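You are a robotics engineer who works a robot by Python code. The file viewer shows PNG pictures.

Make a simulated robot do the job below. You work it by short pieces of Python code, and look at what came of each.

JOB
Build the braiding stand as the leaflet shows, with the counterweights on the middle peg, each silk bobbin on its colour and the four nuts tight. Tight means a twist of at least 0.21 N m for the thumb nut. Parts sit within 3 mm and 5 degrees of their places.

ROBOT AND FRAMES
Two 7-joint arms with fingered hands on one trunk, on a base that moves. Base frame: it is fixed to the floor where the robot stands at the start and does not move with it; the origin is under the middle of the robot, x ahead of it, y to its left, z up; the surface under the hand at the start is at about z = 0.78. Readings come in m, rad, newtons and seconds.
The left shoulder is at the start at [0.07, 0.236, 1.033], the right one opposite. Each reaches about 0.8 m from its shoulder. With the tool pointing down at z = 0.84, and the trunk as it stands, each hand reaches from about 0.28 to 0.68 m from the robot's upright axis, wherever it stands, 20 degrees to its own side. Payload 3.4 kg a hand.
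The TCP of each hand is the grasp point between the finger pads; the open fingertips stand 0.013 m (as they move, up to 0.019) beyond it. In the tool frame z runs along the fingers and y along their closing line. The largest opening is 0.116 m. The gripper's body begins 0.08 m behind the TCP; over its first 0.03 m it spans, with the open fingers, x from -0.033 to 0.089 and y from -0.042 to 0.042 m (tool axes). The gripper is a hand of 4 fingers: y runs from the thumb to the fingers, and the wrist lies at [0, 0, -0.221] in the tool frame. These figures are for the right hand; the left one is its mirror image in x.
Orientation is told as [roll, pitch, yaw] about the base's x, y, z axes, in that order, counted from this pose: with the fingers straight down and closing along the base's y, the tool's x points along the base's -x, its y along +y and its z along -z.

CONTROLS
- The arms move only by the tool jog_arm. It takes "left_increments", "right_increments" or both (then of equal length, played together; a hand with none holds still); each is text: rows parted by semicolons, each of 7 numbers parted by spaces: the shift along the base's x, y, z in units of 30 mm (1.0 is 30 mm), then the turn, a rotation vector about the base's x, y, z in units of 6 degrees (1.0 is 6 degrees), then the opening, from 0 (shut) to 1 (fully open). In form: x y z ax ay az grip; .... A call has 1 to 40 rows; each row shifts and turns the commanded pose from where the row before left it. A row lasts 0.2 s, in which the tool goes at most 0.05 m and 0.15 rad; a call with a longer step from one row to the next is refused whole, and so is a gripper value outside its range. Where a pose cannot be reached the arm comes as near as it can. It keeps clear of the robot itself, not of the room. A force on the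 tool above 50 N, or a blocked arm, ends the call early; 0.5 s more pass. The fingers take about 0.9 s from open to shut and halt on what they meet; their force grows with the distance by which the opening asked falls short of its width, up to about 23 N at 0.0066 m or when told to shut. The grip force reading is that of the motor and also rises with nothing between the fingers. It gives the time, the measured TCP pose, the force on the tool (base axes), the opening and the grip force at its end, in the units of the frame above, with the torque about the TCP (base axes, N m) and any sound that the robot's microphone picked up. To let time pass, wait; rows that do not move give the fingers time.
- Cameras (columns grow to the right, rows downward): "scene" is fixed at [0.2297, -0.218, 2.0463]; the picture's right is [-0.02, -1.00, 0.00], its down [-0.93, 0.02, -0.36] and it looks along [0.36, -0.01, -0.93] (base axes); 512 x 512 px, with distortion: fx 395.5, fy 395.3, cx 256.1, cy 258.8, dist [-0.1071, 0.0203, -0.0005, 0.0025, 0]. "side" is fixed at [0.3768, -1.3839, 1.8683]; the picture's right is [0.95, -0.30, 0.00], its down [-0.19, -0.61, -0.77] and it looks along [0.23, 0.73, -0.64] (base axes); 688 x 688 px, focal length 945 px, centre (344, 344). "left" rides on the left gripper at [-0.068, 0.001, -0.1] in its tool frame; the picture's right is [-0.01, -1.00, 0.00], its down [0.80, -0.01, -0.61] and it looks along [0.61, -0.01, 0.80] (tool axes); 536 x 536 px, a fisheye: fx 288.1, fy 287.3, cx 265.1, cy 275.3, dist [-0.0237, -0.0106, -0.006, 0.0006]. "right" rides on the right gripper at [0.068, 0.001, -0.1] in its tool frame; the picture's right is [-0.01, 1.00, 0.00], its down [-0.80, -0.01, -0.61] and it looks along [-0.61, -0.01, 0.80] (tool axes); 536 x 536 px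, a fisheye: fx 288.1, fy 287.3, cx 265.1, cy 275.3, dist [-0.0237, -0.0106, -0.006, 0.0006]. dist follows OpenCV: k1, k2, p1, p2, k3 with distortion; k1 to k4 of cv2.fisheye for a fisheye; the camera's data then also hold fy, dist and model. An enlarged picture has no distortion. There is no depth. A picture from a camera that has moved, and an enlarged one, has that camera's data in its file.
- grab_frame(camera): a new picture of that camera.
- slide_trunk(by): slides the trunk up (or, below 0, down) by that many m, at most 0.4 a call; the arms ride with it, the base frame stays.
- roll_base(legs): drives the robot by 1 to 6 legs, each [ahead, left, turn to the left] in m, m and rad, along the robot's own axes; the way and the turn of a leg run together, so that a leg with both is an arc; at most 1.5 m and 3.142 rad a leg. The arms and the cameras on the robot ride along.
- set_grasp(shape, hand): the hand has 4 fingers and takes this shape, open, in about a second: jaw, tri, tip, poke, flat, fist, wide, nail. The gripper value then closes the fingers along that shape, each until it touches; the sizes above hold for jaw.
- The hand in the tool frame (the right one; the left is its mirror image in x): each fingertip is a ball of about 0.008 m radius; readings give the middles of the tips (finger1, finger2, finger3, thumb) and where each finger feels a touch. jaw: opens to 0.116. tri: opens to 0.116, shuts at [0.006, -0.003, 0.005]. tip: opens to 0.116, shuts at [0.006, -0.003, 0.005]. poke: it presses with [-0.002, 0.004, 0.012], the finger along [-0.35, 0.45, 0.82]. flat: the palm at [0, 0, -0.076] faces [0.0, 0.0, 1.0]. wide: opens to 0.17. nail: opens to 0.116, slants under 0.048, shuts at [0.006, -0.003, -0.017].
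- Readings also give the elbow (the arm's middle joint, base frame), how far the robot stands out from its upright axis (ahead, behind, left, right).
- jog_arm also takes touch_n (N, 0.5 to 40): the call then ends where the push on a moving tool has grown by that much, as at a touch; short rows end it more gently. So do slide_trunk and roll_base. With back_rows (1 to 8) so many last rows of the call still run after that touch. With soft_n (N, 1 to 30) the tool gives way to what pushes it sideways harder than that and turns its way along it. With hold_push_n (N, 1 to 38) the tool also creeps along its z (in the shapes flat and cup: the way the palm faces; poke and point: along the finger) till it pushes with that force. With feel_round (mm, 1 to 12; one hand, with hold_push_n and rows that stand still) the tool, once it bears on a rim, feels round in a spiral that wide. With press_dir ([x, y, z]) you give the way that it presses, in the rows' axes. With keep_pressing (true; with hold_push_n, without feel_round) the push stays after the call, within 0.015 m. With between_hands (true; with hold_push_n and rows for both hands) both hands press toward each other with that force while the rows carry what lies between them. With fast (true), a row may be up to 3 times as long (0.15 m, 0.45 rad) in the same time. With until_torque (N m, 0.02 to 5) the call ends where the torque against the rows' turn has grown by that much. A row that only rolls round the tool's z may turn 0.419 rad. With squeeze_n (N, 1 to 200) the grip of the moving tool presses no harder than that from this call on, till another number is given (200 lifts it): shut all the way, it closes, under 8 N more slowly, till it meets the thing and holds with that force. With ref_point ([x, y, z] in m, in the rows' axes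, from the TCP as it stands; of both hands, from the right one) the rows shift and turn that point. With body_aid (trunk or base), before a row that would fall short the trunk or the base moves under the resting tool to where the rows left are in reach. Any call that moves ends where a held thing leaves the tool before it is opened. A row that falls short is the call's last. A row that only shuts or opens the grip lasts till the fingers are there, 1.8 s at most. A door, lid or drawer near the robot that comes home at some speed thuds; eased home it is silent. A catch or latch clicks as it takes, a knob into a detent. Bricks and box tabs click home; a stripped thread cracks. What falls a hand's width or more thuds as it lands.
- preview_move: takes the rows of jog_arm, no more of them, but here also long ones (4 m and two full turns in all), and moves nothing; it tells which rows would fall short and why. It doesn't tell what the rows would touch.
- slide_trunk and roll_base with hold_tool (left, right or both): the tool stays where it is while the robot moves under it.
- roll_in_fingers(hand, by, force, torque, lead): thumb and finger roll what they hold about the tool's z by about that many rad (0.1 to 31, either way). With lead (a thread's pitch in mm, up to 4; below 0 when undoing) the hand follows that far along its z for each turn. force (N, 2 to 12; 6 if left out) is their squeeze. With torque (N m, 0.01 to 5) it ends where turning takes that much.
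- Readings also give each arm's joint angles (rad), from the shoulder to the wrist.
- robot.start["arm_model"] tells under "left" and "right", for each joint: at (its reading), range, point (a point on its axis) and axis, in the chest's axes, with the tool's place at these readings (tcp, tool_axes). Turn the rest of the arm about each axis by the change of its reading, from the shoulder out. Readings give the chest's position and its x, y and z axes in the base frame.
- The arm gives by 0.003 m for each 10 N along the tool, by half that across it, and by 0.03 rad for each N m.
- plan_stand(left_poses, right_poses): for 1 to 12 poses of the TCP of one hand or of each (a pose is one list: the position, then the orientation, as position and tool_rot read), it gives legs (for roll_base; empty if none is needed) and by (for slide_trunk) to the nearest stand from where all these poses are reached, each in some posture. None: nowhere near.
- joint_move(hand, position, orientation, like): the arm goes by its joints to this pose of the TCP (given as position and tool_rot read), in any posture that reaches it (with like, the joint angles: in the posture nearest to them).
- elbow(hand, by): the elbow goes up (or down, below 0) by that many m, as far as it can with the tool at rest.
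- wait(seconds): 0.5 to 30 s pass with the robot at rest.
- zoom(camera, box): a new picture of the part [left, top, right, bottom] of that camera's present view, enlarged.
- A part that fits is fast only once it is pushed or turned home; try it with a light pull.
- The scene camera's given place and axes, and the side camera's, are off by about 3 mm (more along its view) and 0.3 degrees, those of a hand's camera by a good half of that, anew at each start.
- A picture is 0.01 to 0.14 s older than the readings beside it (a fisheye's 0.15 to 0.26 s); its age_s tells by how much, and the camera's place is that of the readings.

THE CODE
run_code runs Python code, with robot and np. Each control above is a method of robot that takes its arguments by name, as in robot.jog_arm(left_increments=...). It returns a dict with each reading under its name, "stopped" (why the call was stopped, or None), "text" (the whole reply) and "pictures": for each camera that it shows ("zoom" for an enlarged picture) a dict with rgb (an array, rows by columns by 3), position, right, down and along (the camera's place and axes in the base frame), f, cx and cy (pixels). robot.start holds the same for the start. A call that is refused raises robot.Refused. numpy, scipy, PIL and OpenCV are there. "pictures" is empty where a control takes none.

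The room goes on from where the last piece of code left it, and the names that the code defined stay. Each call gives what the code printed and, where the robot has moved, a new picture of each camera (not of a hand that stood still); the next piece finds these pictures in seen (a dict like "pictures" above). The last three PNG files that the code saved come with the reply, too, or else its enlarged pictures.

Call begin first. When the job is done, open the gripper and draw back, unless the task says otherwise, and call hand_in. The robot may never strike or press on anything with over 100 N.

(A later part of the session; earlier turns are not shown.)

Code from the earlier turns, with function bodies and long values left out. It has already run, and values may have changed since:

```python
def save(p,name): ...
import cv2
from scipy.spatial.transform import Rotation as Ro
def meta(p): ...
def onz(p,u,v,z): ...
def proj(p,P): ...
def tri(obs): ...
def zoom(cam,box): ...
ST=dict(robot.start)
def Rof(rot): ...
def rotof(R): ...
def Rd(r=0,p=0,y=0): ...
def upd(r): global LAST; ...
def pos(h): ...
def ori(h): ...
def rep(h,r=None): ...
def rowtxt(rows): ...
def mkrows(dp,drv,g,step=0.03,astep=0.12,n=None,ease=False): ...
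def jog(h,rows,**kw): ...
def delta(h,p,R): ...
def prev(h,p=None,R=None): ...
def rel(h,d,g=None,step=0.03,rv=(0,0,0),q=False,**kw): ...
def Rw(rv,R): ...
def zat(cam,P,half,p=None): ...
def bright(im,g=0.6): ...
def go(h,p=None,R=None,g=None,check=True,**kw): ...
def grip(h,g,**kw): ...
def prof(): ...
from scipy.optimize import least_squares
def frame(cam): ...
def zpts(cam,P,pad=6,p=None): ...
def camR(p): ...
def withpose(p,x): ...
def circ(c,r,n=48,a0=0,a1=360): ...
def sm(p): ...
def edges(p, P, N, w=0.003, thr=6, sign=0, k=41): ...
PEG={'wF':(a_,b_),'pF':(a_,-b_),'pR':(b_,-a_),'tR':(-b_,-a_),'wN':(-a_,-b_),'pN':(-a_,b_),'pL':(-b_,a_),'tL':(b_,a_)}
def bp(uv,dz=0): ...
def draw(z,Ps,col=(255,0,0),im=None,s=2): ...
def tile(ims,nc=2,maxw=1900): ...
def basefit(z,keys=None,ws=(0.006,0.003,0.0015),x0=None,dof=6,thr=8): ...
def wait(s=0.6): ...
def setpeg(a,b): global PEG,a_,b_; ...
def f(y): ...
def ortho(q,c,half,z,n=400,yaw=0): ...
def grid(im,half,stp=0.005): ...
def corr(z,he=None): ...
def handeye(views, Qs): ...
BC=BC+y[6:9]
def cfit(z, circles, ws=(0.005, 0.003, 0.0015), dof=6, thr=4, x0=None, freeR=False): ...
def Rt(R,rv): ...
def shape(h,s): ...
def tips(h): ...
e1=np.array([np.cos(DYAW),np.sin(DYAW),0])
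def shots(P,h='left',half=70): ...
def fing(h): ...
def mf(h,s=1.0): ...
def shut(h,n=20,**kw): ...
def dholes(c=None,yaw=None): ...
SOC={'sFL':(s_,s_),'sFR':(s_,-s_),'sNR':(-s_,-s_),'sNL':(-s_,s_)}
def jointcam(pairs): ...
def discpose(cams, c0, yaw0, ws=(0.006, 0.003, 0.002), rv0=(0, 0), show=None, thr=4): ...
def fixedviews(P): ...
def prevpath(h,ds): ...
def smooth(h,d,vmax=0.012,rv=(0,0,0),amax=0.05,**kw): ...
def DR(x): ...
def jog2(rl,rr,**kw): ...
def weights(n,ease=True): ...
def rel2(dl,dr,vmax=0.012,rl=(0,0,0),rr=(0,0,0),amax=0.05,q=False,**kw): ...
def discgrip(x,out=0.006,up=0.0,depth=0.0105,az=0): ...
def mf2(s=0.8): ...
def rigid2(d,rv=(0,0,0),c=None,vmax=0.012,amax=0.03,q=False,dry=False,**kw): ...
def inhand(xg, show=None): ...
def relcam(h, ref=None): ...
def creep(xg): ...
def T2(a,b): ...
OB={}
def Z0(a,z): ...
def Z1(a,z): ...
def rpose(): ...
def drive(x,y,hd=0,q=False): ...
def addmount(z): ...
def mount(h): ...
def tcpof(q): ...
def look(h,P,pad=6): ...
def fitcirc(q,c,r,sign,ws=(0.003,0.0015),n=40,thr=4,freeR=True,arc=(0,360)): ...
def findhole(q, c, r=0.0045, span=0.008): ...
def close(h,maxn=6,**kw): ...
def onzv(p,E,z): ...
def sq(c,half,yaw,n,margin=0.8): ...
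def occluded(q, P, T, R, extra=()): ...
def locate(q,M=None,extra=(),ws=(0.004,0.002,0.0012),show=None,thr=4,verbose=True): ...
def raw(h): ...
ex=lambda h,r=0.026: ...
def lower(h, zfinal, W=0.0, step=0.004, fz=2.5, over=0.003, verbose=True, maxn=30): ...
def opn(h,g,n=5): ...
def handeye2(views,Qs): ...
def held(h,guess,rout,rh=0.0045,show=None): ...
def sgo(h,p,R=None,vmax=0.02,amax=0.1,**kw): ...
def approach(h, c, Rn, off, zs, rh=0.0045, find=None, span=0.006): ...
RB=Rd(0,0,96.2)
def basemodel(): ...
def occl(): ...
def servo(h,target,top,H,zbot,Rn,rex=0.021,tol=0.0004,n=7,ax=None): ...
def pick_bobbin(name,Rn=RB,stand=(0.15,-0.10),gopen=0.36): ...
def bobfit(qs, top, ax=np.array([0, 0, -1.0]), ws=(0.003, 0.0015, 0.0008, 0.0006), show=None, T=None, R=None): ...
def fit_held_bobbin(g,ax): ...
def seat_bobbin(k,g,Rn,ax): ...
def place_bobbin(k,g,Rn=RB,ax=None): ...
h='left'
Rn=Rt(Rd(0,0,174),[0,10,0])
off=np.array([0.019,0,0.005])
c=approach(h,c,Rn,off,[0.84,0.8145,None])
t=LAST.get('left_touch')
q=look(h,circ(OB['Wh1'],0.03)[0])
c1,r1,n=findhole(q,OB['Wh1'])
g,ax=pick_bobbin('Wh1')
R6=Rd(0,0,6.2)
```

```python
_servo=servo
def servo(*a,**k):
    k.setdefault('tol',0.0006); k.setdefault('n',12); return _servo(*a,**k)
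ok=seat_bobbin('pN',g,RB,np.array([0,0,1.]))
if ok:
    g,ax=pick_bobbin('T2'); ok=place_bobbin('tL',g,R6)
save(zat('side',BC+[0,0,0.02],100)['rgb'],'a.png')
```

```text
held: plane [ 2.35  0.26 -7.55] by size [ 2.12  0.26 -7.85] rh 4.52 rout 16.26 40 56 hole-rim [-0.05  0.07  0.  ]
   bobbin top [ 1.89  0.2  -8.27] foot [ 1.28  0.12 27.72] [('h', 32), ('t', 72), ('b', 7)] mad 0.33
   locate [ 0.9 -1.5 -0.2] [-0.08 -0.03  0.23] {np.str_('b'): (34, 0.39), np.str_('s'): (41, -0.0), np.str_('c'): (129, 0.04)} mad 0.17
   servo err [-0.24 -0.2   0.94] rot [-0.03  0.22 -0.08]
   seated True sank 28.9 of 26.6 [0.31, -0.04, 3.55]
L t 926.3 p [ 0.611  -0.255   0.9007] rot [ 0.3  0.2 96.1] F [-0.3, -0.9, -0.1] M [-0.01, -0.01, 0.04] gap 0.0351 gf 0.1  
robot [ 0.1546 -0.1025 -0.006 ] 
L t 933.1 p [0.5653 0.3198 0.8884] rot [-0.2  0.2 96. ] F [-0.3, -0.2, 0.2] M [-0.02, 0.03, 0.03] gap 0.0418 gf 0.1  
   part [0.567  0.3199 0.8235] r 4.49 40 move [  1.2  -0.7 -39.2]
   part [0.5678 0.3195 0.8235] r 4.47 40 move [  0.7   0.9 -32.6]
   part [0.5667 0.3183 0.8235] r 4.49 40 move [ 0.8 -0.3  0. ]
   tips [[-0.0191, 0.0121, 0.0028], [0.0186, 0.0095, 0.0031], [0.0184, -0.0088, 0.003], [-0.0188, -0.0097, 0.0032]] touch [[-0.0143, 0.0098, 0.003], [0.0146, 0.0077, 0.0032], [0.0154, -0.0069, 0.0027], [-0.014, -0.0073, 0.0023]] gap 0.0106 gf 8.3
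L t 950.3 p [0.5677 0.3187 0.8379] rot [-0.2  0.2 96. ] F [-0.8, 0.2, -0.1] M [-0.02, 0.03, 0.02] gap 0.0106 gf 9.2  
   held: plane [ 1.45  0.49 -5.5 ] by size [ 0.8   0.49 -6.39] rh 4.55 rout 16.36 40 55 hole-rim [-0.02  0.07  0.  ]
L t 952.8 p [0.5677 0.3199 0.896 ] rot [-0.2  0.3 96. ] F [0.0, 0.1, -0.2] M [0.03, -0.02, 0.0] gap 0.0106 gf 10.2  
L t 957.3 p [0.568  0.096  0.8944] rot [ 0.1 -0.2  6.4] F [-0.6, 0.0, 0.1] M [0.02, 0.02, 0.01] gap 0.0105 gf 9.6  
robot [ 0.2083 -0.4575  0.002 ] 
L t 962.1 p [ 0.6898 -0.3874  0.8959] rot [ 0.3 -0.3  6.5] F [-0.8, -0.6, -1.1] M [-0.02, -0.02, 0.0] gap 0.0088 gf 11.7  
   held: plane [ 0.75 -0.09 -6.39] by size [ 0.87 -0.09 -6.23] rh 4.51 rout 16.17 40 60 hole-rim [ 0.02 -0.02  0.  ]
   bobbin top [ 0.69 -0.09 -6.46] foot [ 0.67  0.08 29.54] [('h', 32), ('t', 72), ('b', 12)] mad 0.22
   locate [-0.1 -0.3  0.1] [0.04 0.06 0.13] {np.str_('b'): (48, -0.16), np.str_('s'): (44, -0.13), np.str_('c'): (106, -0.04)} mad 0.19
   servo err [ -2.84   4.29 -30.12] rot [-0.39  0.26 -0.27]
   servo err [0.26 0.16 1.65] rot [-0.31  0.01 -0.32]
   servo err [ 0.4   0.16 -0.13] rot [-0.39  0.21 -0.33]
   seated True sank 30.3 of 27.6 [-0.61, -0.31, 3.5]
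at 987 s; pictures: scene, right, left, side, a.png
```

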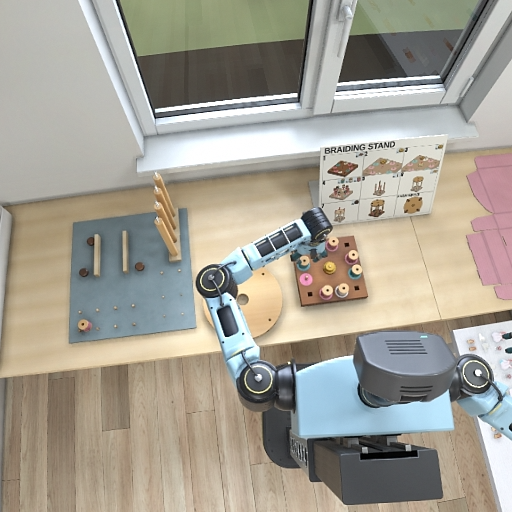

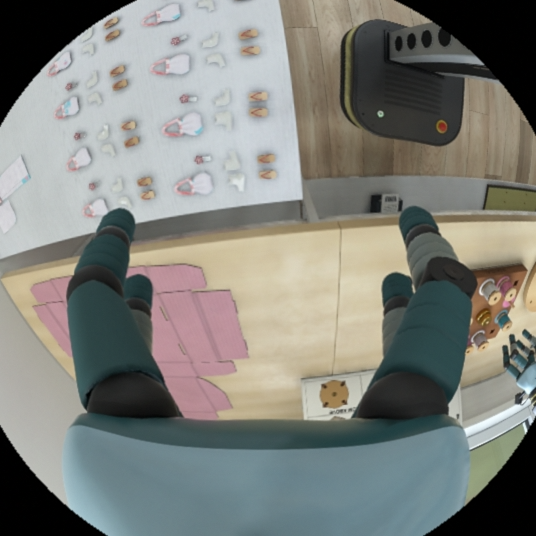

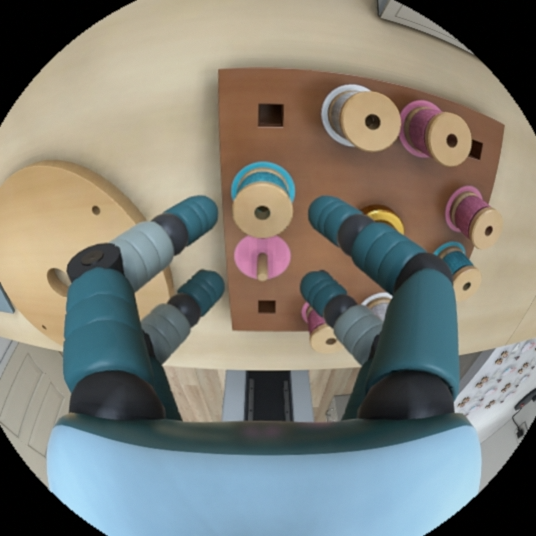

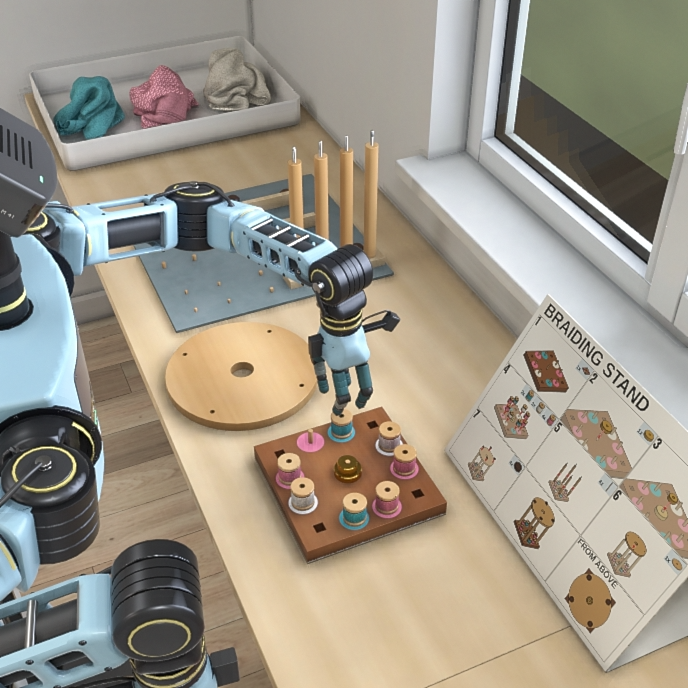

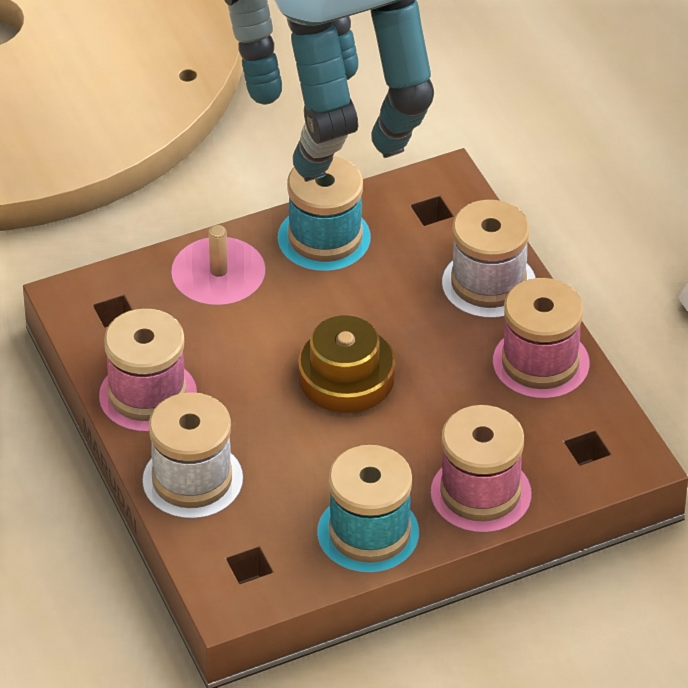

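```python
g,ax=pick_bobbin('P4'); ok=place_bobbin('pL',g,R6)
if ok:
    sgo('left',[0.671,-0.469,0.97],Rd(0,0,50)); wait()
    v=[locate(raw('left'),extra=occl())]
    sgo('left',[0.671,-0.469,0.97],Rd(0,0,120)); wait(); v.append(locate(raw('left'),extra=occl()))
    sgo('left',[0.55,-0.25,0.97],RB); wait()
    v+=fixedviews(circ(BC+[0,0,0.02],0.12)[0])
    def checkbobs(v):
        for k in PEG:
            obs=[]
            for q in v:
                c,r1,n=findhole(q,bp(PEG[k],0.036),span=0.003)
                if n>20: obs.append((q,*proj(q,c)))
            if len(obs)>1:
                X,rr=tri(obs); print(k,((X-bp(PEG[k]))*1e3).round(1),rr)
    checkbobs(v)
    save(tile([cv2.resize(q['rgb'],(688,688)) for q in v[2:]]),'a.png')
```

```text
L t 991.0 p [ 0.6093 -0.2465  0.8999] rot [-0.2  0.3 96. ] F [-0.2, 0.7, -0.4] M [0.02, 0.02, -0.01] gap 0.0346 gf 0.1  
robot [ 0.1526 -0.0776 -0.003 ] 
L t 997.7 p [0.4917 0.331  0.8876] rot [ 0.   0.1 96. ] F [0.6, 0.6, -0.7] M [-0.01, 0.01, -0.01] gap 0.0406 gf 0.1  
   part [0.4927 0.3305 0.8235] r 4.52 40 move [  1.2  -0.8 -39.6]
   part [0.493  0.3295 0.8235] r 4.50 40 move [ -0.7  -0.  -29.9]
   part [0.4937 0.3292 0.8235] r 4.49 40 move [ 0.6 -1.2  0. ]
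   tips [[-0.0188, 0.0124, 0.0031], [0.0193, 0.0119, 0.0034], [0.0182, -0.0107, 0.0041], [-0.0189, -0.0097, 0.0034]] touch [[-0.0141, 0.0092, 0.0031], [0.0141, 0.0095, 0.0033], [0.0136, -0.0079, 0.0047], [-0.0134, -0.0066, 0.0043]] gap 0.0101 gf 8.4
L t 1014.8 p [0.4927 0.3295 0.8395] rot [ 0.   0.1 96. ] F [-0.3, 0.6, -0.3] M [0.02, 0.0, 0.03] gap 0.01 gf 8.6  
   held: plane [ 1.6  0.4 -5.5] by size [ 1.41  0.4  -5.75] rh 4.52 rout 16.24 40 56 hole-rim [0.   0.06 0.  ]
L t 1017.4 p [0.4928 0.3293 0.8959] rot [ 0.   0.1 96. ] F [0.3, -0.1, 0.1] M [0.02, 0.01, -0.03] gap 0.01 gf 8.4  
L t 1022.3 p [0.5383 0.1225 0.8936] rot [ 0.1 -0.2  6.6] F [0.2, 0.7, -0.3] M [0.01, -0.03, 0.03] gap 0.0101 gf 8.1  
robot [ 0.2087 -0.462   0.01  ] 
L t 1027.0 p [ 0.6381 -0.3906  0.8964] rot [ 0.1 -0.1  6.2] F [-0.3, 1.1, -0.8] M [0.01, 0.01, 0.0] gap 0.0096 gf 8.8  
   held: plane [ 1.38  0.93 -5.75] by size [ 1.33  0.93 -5.81] rh 4.52 rout 16.21 40 59 hole-rim [0.03 0.04 0.  ]
   bobbin top [ 1.17  0.94 -6.07] foot [ 0.87  0.17 29.92] [('h', 32), ('t', 67), ('b', 13)] mad 0.28
   locate [ 1.8 -0.4 -0.4] [-0.26 -0.02  0.16] {np.str_('b'): (24, 0.3), np.str_('s'): (49, -0.13), np.str_('c'): (113, 0.0)} mad 0.13
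   servo err [ -2.58   2.54 -29.96] rot [ 0.95  0.42 -0.14]
   servo err [ 1.5  -1.03  0.5 ] rot [-0.32 -0.45 -0.1 ]
   servo err [-0.35  0.83  0.86] rot [-0.25 -0.34 -0.09]
   servo err [-0.29  0.57  0.25] rot [-0.22 -0.33 -0.12]
   servo err [-0.33 -0.57 -0.24] rot [-0.26 -0.31 -0.1 ]
   servo err [ 0.67  0.35 -0.82] rot [-0.32 -0.51 -0.06]
   servo err [ 0.54  0.63 -0.17] rot [ 0.16 -0.02 -0.06]
   servo err [-0.37 -0.6  -0.65] rot [ 0.15  0.03 -0.07]
   servo err [-0.36 -0.55 -0.68] rot [ 0.14 -0.03 -0.09]
   servo err [-0.26  0.22 -0.21] rot [ 0.16 -0.03 -0.09]
   seated True sank 29.9 of 27.7 [-0.04, -0.04, 3.72]
L t 1063.5 p [ 0.6711 -0.4708  0.9703] rot [ 0.1 -0.3 50. ] F [0.6, 0.0, -0.9] M [0.0, -0.03, 0.04] gap 0.035 gf 0.0  
   locate [-0.4  0.  -0.2] [-0.15 -0.13  0.16] {np.str_('b'): (85, 0.1), np.str_('s'): (111, -0.19), np.str_('c'): (141, 0.04)} mad 0.21
L t 1067.8 p [ 0.6733 -0.4688  0.9711] rot [ -0.4   0.2 119.9] F [-0.1, -0.3, -0.5] M [-0.01, 0.02, 0.05] gap 0.035 gf 0.0  
   locate [ 0.  -0.8  0.3] [ 0.01 -0.17  0.14] {np.str_('b'): (67, 0.28), np.str_('s'): (99, -0.13), np.str_('c'): (144, 0.07)} mad 0.21
L t 1072.0 p [ 0.5485 -0.2484  0.9695] rot [ 0.3  0.  96.1] F [-0.1, 0.4, 0.1] M [0.02, 0.0, 0.01] gap 0.035 gf 0.0  
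wF [ 0.1  0.7 35.7] [0.19, 0.25, 0.21, 0.05]
pF [-0.2  0.2 35.7] [0.21, 0.23, 0.07]
pR [ 0.2  1.  35.5] [0.08, 0.12, 0.04]
tR [ 0.6 -0.  35.8] [0.24, 0.27, 0.17]
wN [-0.   0.2 35.9] [0.13, 0.09, 0.21, 0.16]
pN [ 0.1  0.8 35.7] [0.05, 0.13, 0.09]
pL [ 0.4 -0.2 35.9] [0.11, 0.11, 0.24, 0.05]
tL [ 0.6  0.3 35.7] [0.1, 0.14, 0.19, 0.08]
at 1073 s; pictures: scene, left, side, a.png
```

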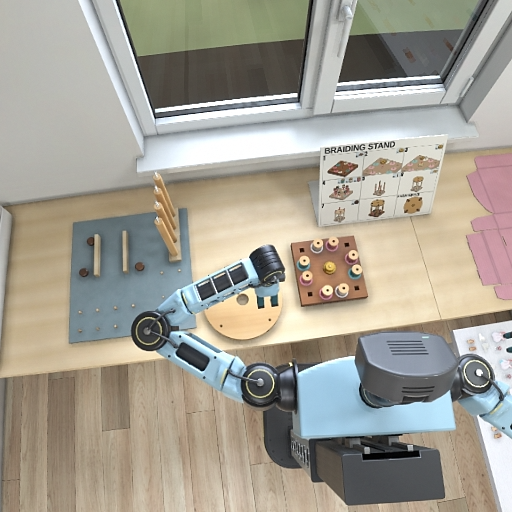

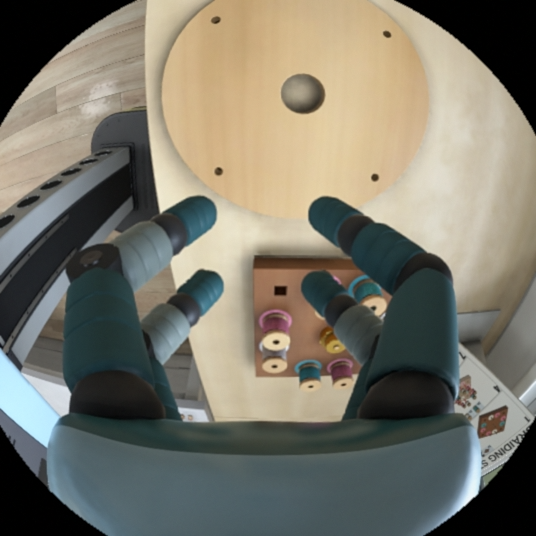

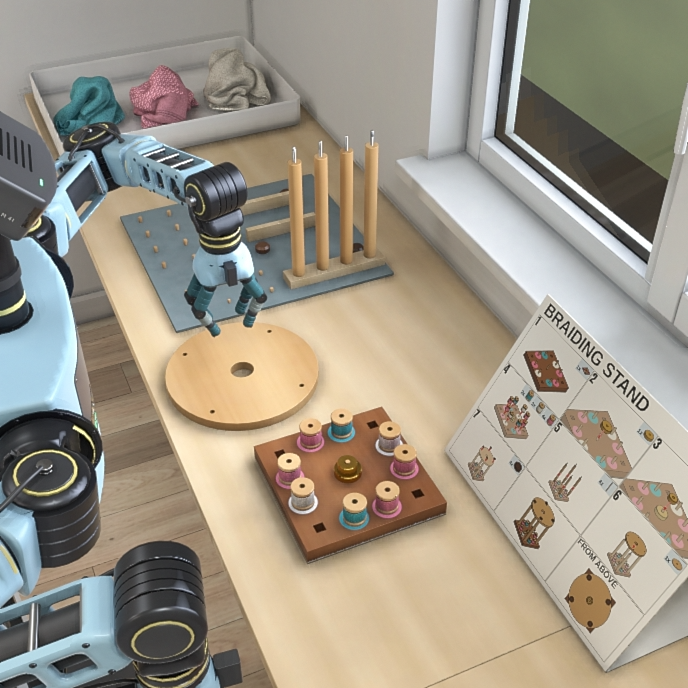

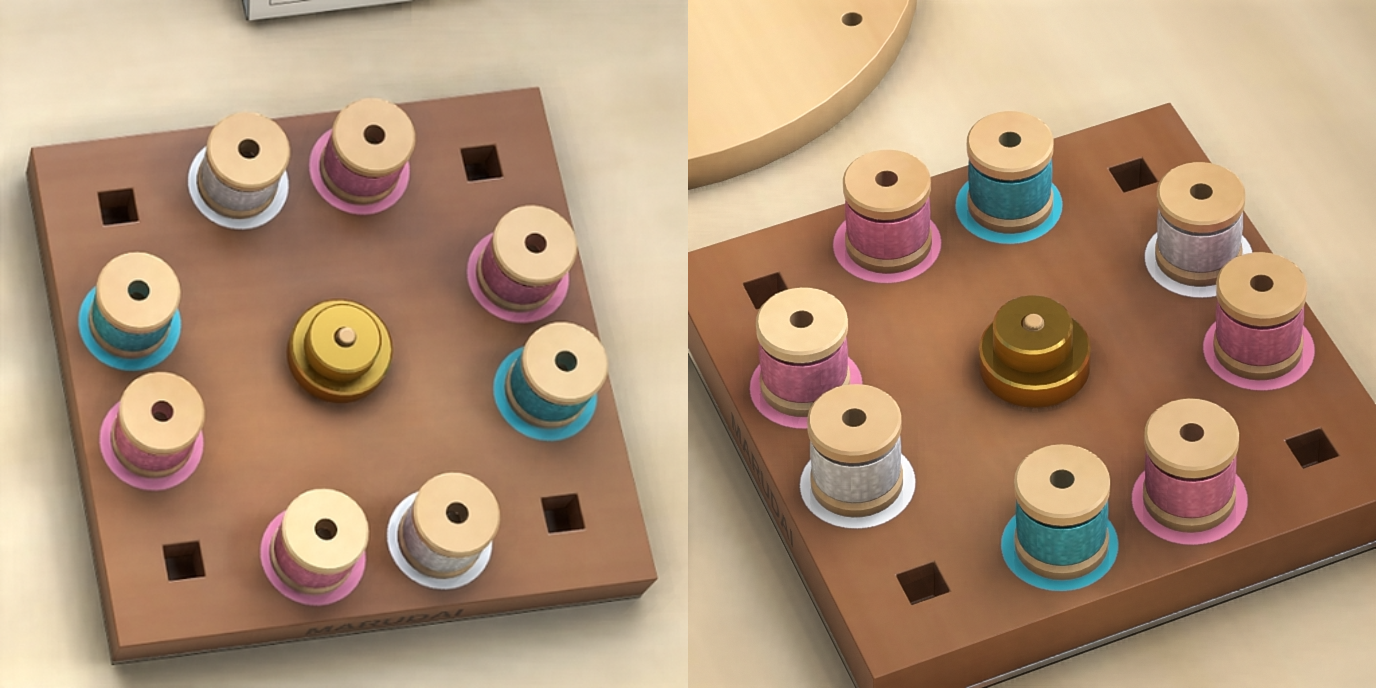

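```python
h='left'
sgo(h,[0.58,-0.25,1.0],Rd(0,0,6.4)); drive(0.08,-0.16)
RL=Rw([0,0,6.4],Rd(0,-90,0)); print(RL)
shape(h,'jaw'); opn(h,0.40,1)
L1=np.array([0.7385,0.0495,0.94]); LROW=[L1+0.05*i*e1 for i in range(4)]
print(prev(h,L1-0.09*e1+[0,0,0.02],RL))
sgo(h,[0.58,0.04,0.97],Rw([0,0,6.4],Rd(0,-45,0)))
sgo(h,L1-0.08*e1,RL); wait()
print(ST['left_joint angles'],ST['left_elbow'],ori(h))
save(np.rot90(cv2.resize(frame(h)['rgb'],None,fx=1.5,fy=1.5),2),'a.png')
```

```text
L t 1076.8 p [ 0.5798 -0.2513  0.9999] rot [-0.1  0.1  6.4] F [1.0, 0.0, -0.7] M [-0.04, 0.04, 0.02] gap 0.035 gf 0.0  
robot [ 0.0862 -0.1571 -0.009 ] 
[[-0.     -0.1115  0.9938]
 [-0.      0.9938  0.1115]
 [-1.      0.     -0.    ]]
left hand would fall short: row 9, 10, 11 (row 9: joint 3, 5 at its end (1 is at the shoulder); short by 0.012 m and 0.105 rad; another posture of the arm reaches the last pose; with body_aid the robot looks for a place from which the rows are in reach)
left fingertips at the last pose, as now bent (base frame): [[0.651, 0.071, 0.98], [0.651, 0.071, 0.942], [0.658, 0.009, 0.942], [0.658, 0.008, 0.979]]
L t 1084.5 p [0.5792 0.04   0.9699] rot [ -0.3 -45.1   6.4] F [0.5, 0.4, 0.3] M [-0.02, 0.01, -0.03] gap 0.0464 gf 0.1  
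Traceback (most recent call last):
  File "code66", line 9, in <module>
    sgo(h,L1-0.08*e1,RL); wait()
    ~~~^^^^^^^^^^^^^^^^^
  File "code53", line 14, in sgo
    if not t.startswith('every'): raise RuntimeError(t.split('\n')[0])
                                  ^^^^^^^^^^^^^^^^^^^^^^^^^^^^^^^^^^^^
RuntimeError: left hand would fall short: row 4, 5, 6 (row 4: joint 3, 5 at its end (1 is at the shoulder); short by 0.015 m and 0.14 rad; another posture of the arm reaches the last pose; with body_aid the robot looks for a place from which the rows are in reach)
at 1084 s; pictures: scene, right, left, side
```

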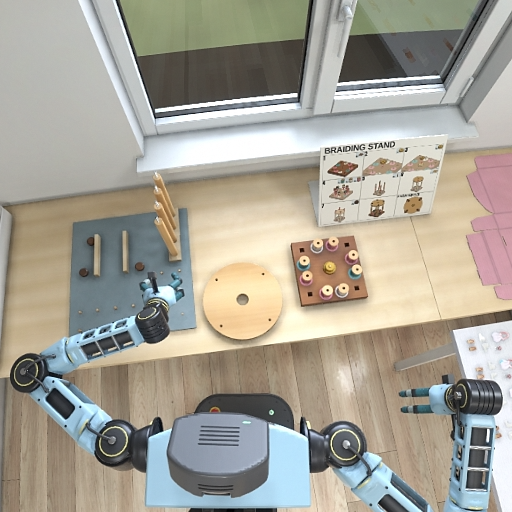

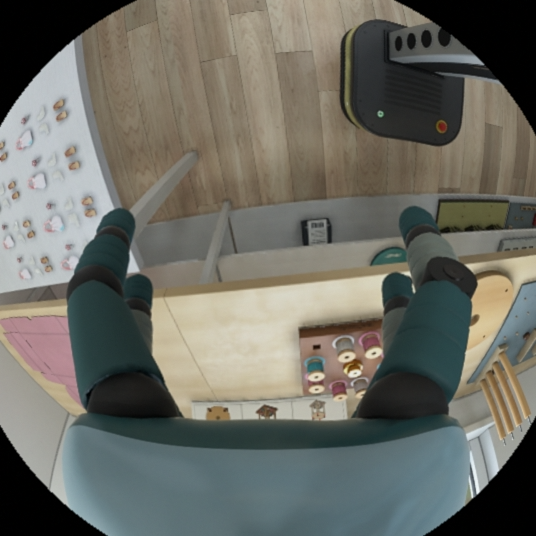

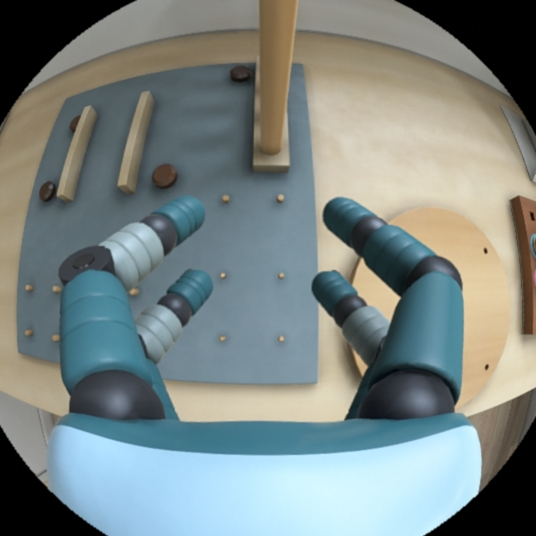

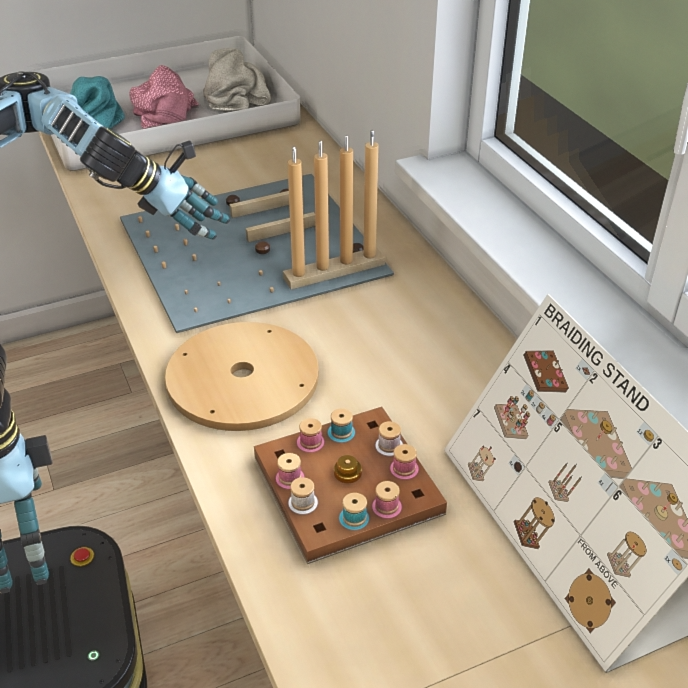

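```python
AM=robot.start['arm_model']
def chest(): return np.array(ST['chest position']),np.array(ST['chest axes']).T
def fk(h,q,ch=None):
    m=AM[h]; R=np.eye(3); t=np.zeros(3); pts=[]
    for i in range(7):
        a=np.array(m['axis'][i]); a=a/np.linalg.norm(a); p=np.array(m['point'][i]); pts.append(R@p+t)
        Ri=Ro.from_rotvec(a*(q[i]-m['at'][i])).as_matrix(); t=R@(p-Ri@p)+t; R=R@Ri
    cp,cR=ch or chest()
    return cp+cR@(R@np.array(m['tcp'])+t),cR@R@np.array(m['tool_axes']).T,np.array([cp+cR@p for p in pts])
print(ST['left_joint angles'],fk(h,ST['left_joint angles'])[0],pos(h),fk(h,ST['left_joint angles'])[1]-ori(h))
def ik(h,p,R,q0,ch=None,wq=0.02):
    rg=np.array(AM[h]['range']); q0=np.clip(q0,rg[:,0]+0.02,rg[:,1]-0.02)
    def f(q,w):
        P,Rq,_=fk(h,q,ch); return np.r_[(P-p)*10,Ro.from_matrix(Rq@R.T).as_rotvec(),w*(q-q0)]
    s=least_squares(f,q0,bounds=(rg[:,0],rg[:,1]),args=(wq,)); s=least_squares(f,s.x,bounds=(rg[:,0],rg[:,1]),args=(wq/10,))
    return s.x,np.linalg.norm(s.fun[:6])
def margin(h,q): rg=np.array(AM[h]['range']); return np.minimum(q-rg[:,0],rg[:,1]-q)
rng=np.random.default_rng(0); rg=np.array(AM[h]['range']); sols=[]
for i in range(40):
    q,e=ik(h,L1-0.08*e1,RL,rg[:,0]+rng.random(7)*(rg[:,1]-rg[:,0]))
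    if e<0.005: sols.append(q)
for q in sorted(sols,key=lambda q:-margin(h,q).min())[:14]: print(q.round(2),margin(h,q).min().round(2),fk(h,q)[2][3].round(3))
```

```text
[1.328, 1.091, -1.354, 2.372, -2.421, 1.494, -0.183] [0.5771 0.0397 0.9725] [0.5792 0.04   0.9699] [[ 0.002  -0.0012  0.0018]
 [-0.0023 -0.0002 -0.0005]
 [-0.0018 -0.0023  0.0017]]
[ 0.08  0.52 -0.53  2.05  2.29  0.84 -0.32] 0.47 [0.2   0.2   0.894]
[ 0.24  0.7  -0.74  2.05  2.33  0.99 -0.14] 0.47 [0.23  0.238 0.926]
[ 0.87  0.93 -1.46  2.05  2.5   1.29  0.22] 0.37 [0.302 0.277 1.018]
[-0.13 -0.06 -0.16  2.05  2.44  0.43 -1.  ] 0.34 [0.147 0.056 0.862]
[ 0.98  0.93 -1.58  2.05  2.53  1.32  0.27] 0.34 [0.312 0.277 1.032]
[-0.14 -0.09 -0.14  2.05  2.47  0.41 -1.05] 0.31 [0.146 0.048 0.862]
[ 1.28  0.9  -1.92  2.05 -0.52 -1.41 -2.73] 0.27 [0.338 0.272 1.072]
[ 1.16  0.92 -1.78  2.05 -0.56 -1.38 -2.79] 0.21 [0.327 0.275 1.055]
[ 1.52  0.81 -2.19  2.05  2.72  1.49  0.56] 0.15 [0.361 0.257 1.109]
[ 1.62  0.76 -2.31  2.05  2.77  1.52  0.63] 0.09 [0.371 0.247 1.127]
[ 0.88  0.93 -1.47  2.05 -0.64 -1.29 -2.92] 0.08 [0.303 0.277 1.019]
[ 0.17  0.63 -0.65  2.05 -0.83 -0.93  2.93] 0.07 [0.218 0.224 0.912]
[ 0.24  0.7  -0.75  2.05 -0.81 -0.99  3.  ] 0.0 [0.231 0.238 0.927]
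[ 0.24  0.7  -0.75  2.05 -0.81 -0.99  3.  ] 0.0 [0.231 0.238 0.927]
at 1084 s; pictures: none, as the robot has not moved
```

```python
qn=np.array([0.55,0.85,-1.1,2.05,2.4,1.15,0.05]); cp,cR=chest()
for nm,p,st in [('L4',LROW[3],(0.14,-0.14)),('L1',LROW[0],(0.06,-0.16)),('FR',bp(SOC['sFR'],0.135),(0.10,-0.58)),('FL',bp(SOC['sFL'],0.135),(0.08,-0.52)),('NR',bp(SOC['sNR'],0.135),(-0.03,-0.6)),('NL',bp(SOC['sNL'],0.135),(-0.05,-0.55))]:
    for dz in(0,0.08):
        ch=(np.array([st[0],st[1],cp[2]]),np.eye(3)); q,e=ik(h,p+[0,0,dz],RL,qn,ch); print(nm,q.round(2),round(e,4),margin(h,q).min().round(2),fk(h,q,ch)[2][3].round(3))
drive(-0.05,-0.16); upd(robot.slide_trunk(by=0.12))
pt=np.array([0.50,0.03,1.10]); q,e=ik(h,pt,RL,qn); print(q,e)
r=upd(robot.joint_move(hand=h,position=[float(x) for x in pt],orientation=[float(x) for x in rotof(Rt(RL,[0,0.5,0]))],like=[float(x) for x in q])); rep(h); print(ST['left_joint angles'],ST['left_elbow'],ori(h))
```

```text
L4 [ 0.88  0.48 -1.08  1.24  2.44  0.75  0.14] 0.0 0.43 [0.411 0.2   0.984]
L4 [ 0.97  0.55 -1.05  1.4   2.7   0.81 -0.11] 0.0 0.17 [0.419 0.218 1.01 ]
L1 [ 0.73  0.67 -1.08  1.61  2.47  0.91  0.07] 0.0 0.39 [0.292 0.226 0.974]
L1 [ 0.84  0.72 -1.03  1.76  2.71  0.98 -0.13] 0.0 0.16 [0.302 0.239 1.001]
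FR [ 0.78  0.22 -1.18  1.44  2.38  1.16 -0.04] 0.0 0.48 [ 0.367 -0.31   0.951]
FR [ 0.89  0.24 -1.12  1.59  2.55  1.24 -0.23] 0.0 0.31 [ 0.386 -0.303  0.975]
FL [ 0.74  0.51 -1.12  1.63  2.45  1.06 -0.01] 0.0 0.42 [ 0.326 -0.173  0.959]
FL [ 0.85  0.54 -1.06  1.78  2.65  1.14 -0.2 ] 0.0 0.21 [ 0.342 -0.164  0.984]
NR [ 0.74  0.27 -1.19  1.56  2.37  1.22 -0.07] 0.0 0.49 [ 0.227 -0.317  0.943]
NR [ 0.85  0.28 -1.13  1.71  2.54  1.3  -0.25] 0.0 0.33 [ 0.248 -0.312  0.967]
NL [ 0.69  0.59 -1.12  1.76  2.44  1.1  -0.02] 0.0 0.42 [ 0.18  -0.183  0.958]
NL [ 0.8   0.63 -1.06  1.9   2.65  1.18 -0.2 ] 0.0 0.21 [ 0.197 -0.174  0.982]
robot [-0.0499 -0.161  -0.002 ] 
[ 0.5641  0.8855 -1.0749  2.195   2.4899  1.2452 -0.0559] 1.554809942108891e-06
L t 1093.1 p [0.4997 0.0291 1.1008] rot [ 10.6 -89.5  -4. ] F [-0.8, 1.1, 0.8] M [-0.01, 0.0, -0.02] gap 0.0462 gf 0.1  
[0.508, 0.869, -1.012, 2.213, 2.489, 1.236, -0.101] [0.1256, 0.2691, 1.0935] [[-0.0088 -0.1157  0.9932]
 [ 0.0006  0.9933  0.1157]
 [-1.      0.0016 -0.0086]]
at 1093 s; pictures: scene, right, left, side
```

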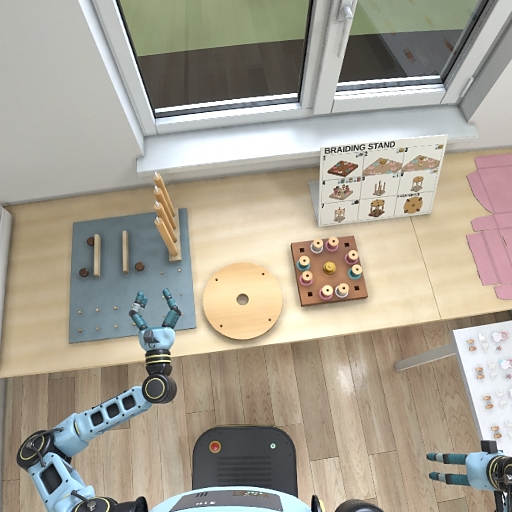

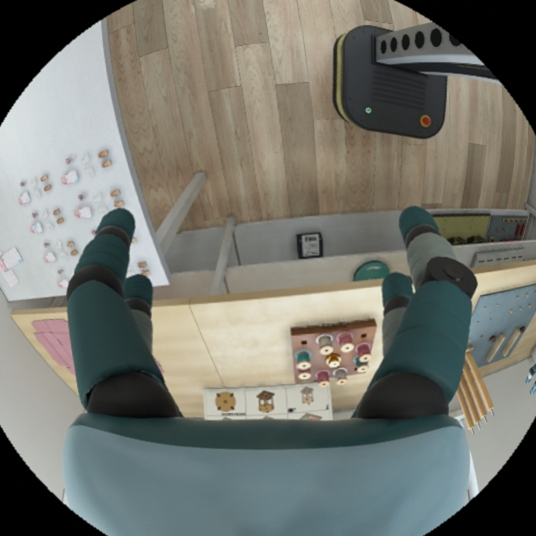

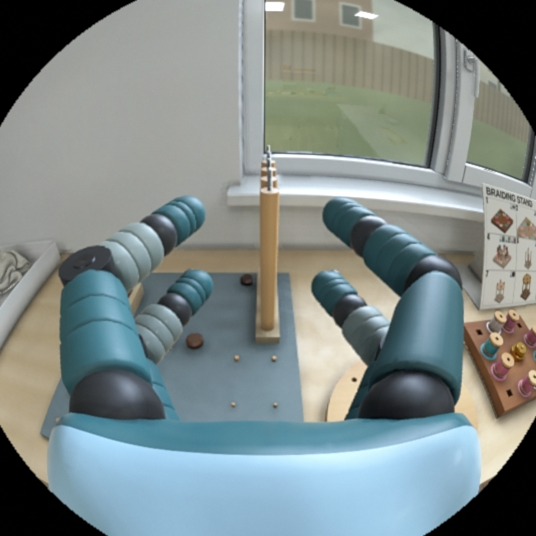

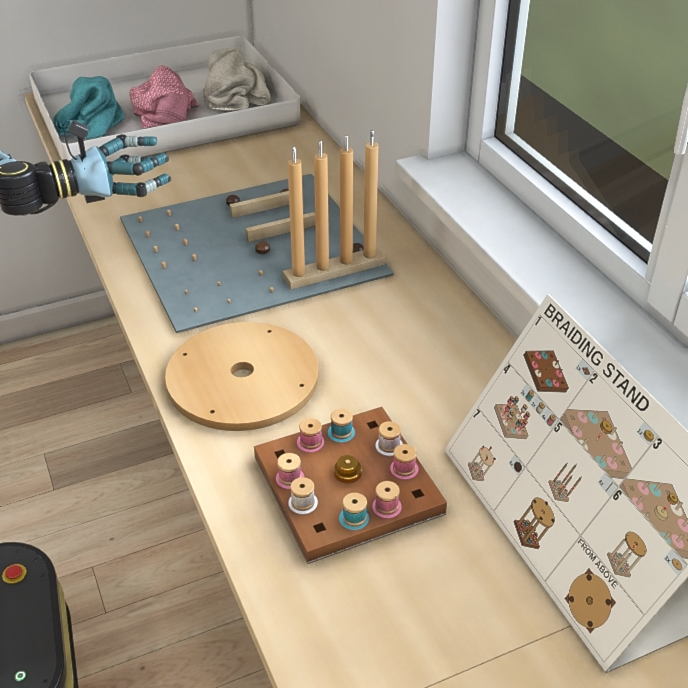

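```python
upd(robot.slide_trunk(by=-0.12)); drive(0.05,-0.16)
ZG=0.907
for L in LROW: L[2]=ZG
sgo(h,LROW[0]-0.06*e1,RL); wait(); print(ST['left_joint angles'])
def legfit(qs,p0,ax,s0,s1,r=0.0135,ws=(0.004,0.002,0.001),n=40,freeR=False,show=None,mask=None,thr=3,prior=None):
    # leg axis from its two outlines in each picture; p0 a point on the axis, ax upward
    x=np.r_[p0[:2],ax[0]/ax[2],ax[1]/ax[2],r]; x00=x.copy()
    def geom(x,q,s,side):
        a=np.array([x[2],x[3],1.]); a/=np.linalg.norm(a); C=np.r_[x[:2],p0[2]]+np.outer(s,a); v=C-np.array(q['position']); v-=np.outer(v@a,a); D=np.linalg.norm(v,axis=1)[:,None]; v/=D
        nn=np.cross(a,v)*side[:,None]; sn=x[4]/D; N=nn*np.sqrt(1-sn**2)-v*sn; return C+x[4]*N,N,a
    for w in ws:
        D=[]
        for q in qs:
            s=np.tile(np.linspace(s0,s1,n),2); side=np.repeat([1.,-1],n); P,N,a=geom(x,q,s,side)
            m=np.ones(len(P),bool) if mask is None else ~mask(q,P)
            if m.sum()<2: continue
            E,ok,b=edges(q,P[m],N[m],w=w,thr=thr); D.append((q,s[m][ok],side[m][ok],E[ok]))
        def f(x):
            out=[]
            for q,s,side,E in D:
                if not len(s): continue
                P,N,a=geom(x,q,s,side); A=np.atleast_2d(proj(q,P)); B=np.atleast_2d(proj(q,P+a*0.001)); t=B-A; t/=np.linalg.norm(t,axis=1)[:,None]
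                out.append(t[:,0]*(E-A)[:,1]-t[:,1]*(E-A)[:,0])
            return np.concatenate(out+[(x[:2]-x00[:2])/0.005,(x[2:4]-x00[2:4])/(prior or 0.05),[(x[4]-r)/(0.005 if freeR else 1e-6)]])
        so=least_squares(f,x,loss='cauchy',f_scale=0.6,x_scale=[0.001,0.001,0.01,0.01,0.001]); x=so.x
    a=np.array([x[2],x[3],1.]); a/=np.linalg.norm(a)
    print('   leg',x[:2],'lean deg',np.degrees(x[2:4]).round(2),'r %.2f'%(x[4]*1e3),[len(d[1]) for d in D],'mad %.2f'%np.median(abs(so.fun)))
    if show: save(tile([draw(d[0],d[3],(0,255,0),s=1) for d in D],len(D)),show)
    return np.r_[x[:2],p0[2]],a,x[4]
fv=fixedviews(np.array([LROW[0]+[0,0,-0.13],LROW[0]+[0,0,0.19],LROW[3]+[0,0,0.19]]))
for L in LROW: legfit(fv[1:],L,np.array([0,0,1.]),-0.09,0.13,freeR=True,prior=0.001)
p,a,r=legfit(fv,LROW[0],np.array([0,0,1.]),-0.09,0.13,freeR=True,show='a.png')
q=raw(h); legfit([q],p,a,-0.09,0.05,r=r,show='b.png',prior=0.002)
```

```text
robot [ 0.0515 -0.1614  0.004 ] 
L t 1098.9 p [0.6774 0.042  0.9077] rot [ 152.3  -89.9 -145.8] F [0.8, -0.1, -0.1] M [-0.04, -0.01, 0.01] gap 0.0462 gf 0.0  
[0.56, 0.709, -1.049, 1.759, 2.342, 1.0, 0.106]
   leg [0.7384 0.0495] lean deg [ 0.06 -0.  ] r 11.99 [80] mad 0.18
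   leg [0.7882 0.0551] lean deg [ 0.03 -0.  ] r 11.94 [80] mad 0.19
   leg [0.8379 0.0607] lean deg [ 0.05 -0.01] r 11.92 [79] mad 0.25
   leg [0.8876 0.0663] lean deg [ 0.06 -0.01] r 11.94 [79] mad 0.18
   leg [0.7384 0.0497] lean deg [0.09 0.05] r 12.00 [80, 79] mad 0.11
   leg [0.738  0.0496] lean deg [ 0.09 -0.15] r 12.00 [68] mad 0.30
at 1099 s; pictures: scene, right, left, side, a.png, b.png
```

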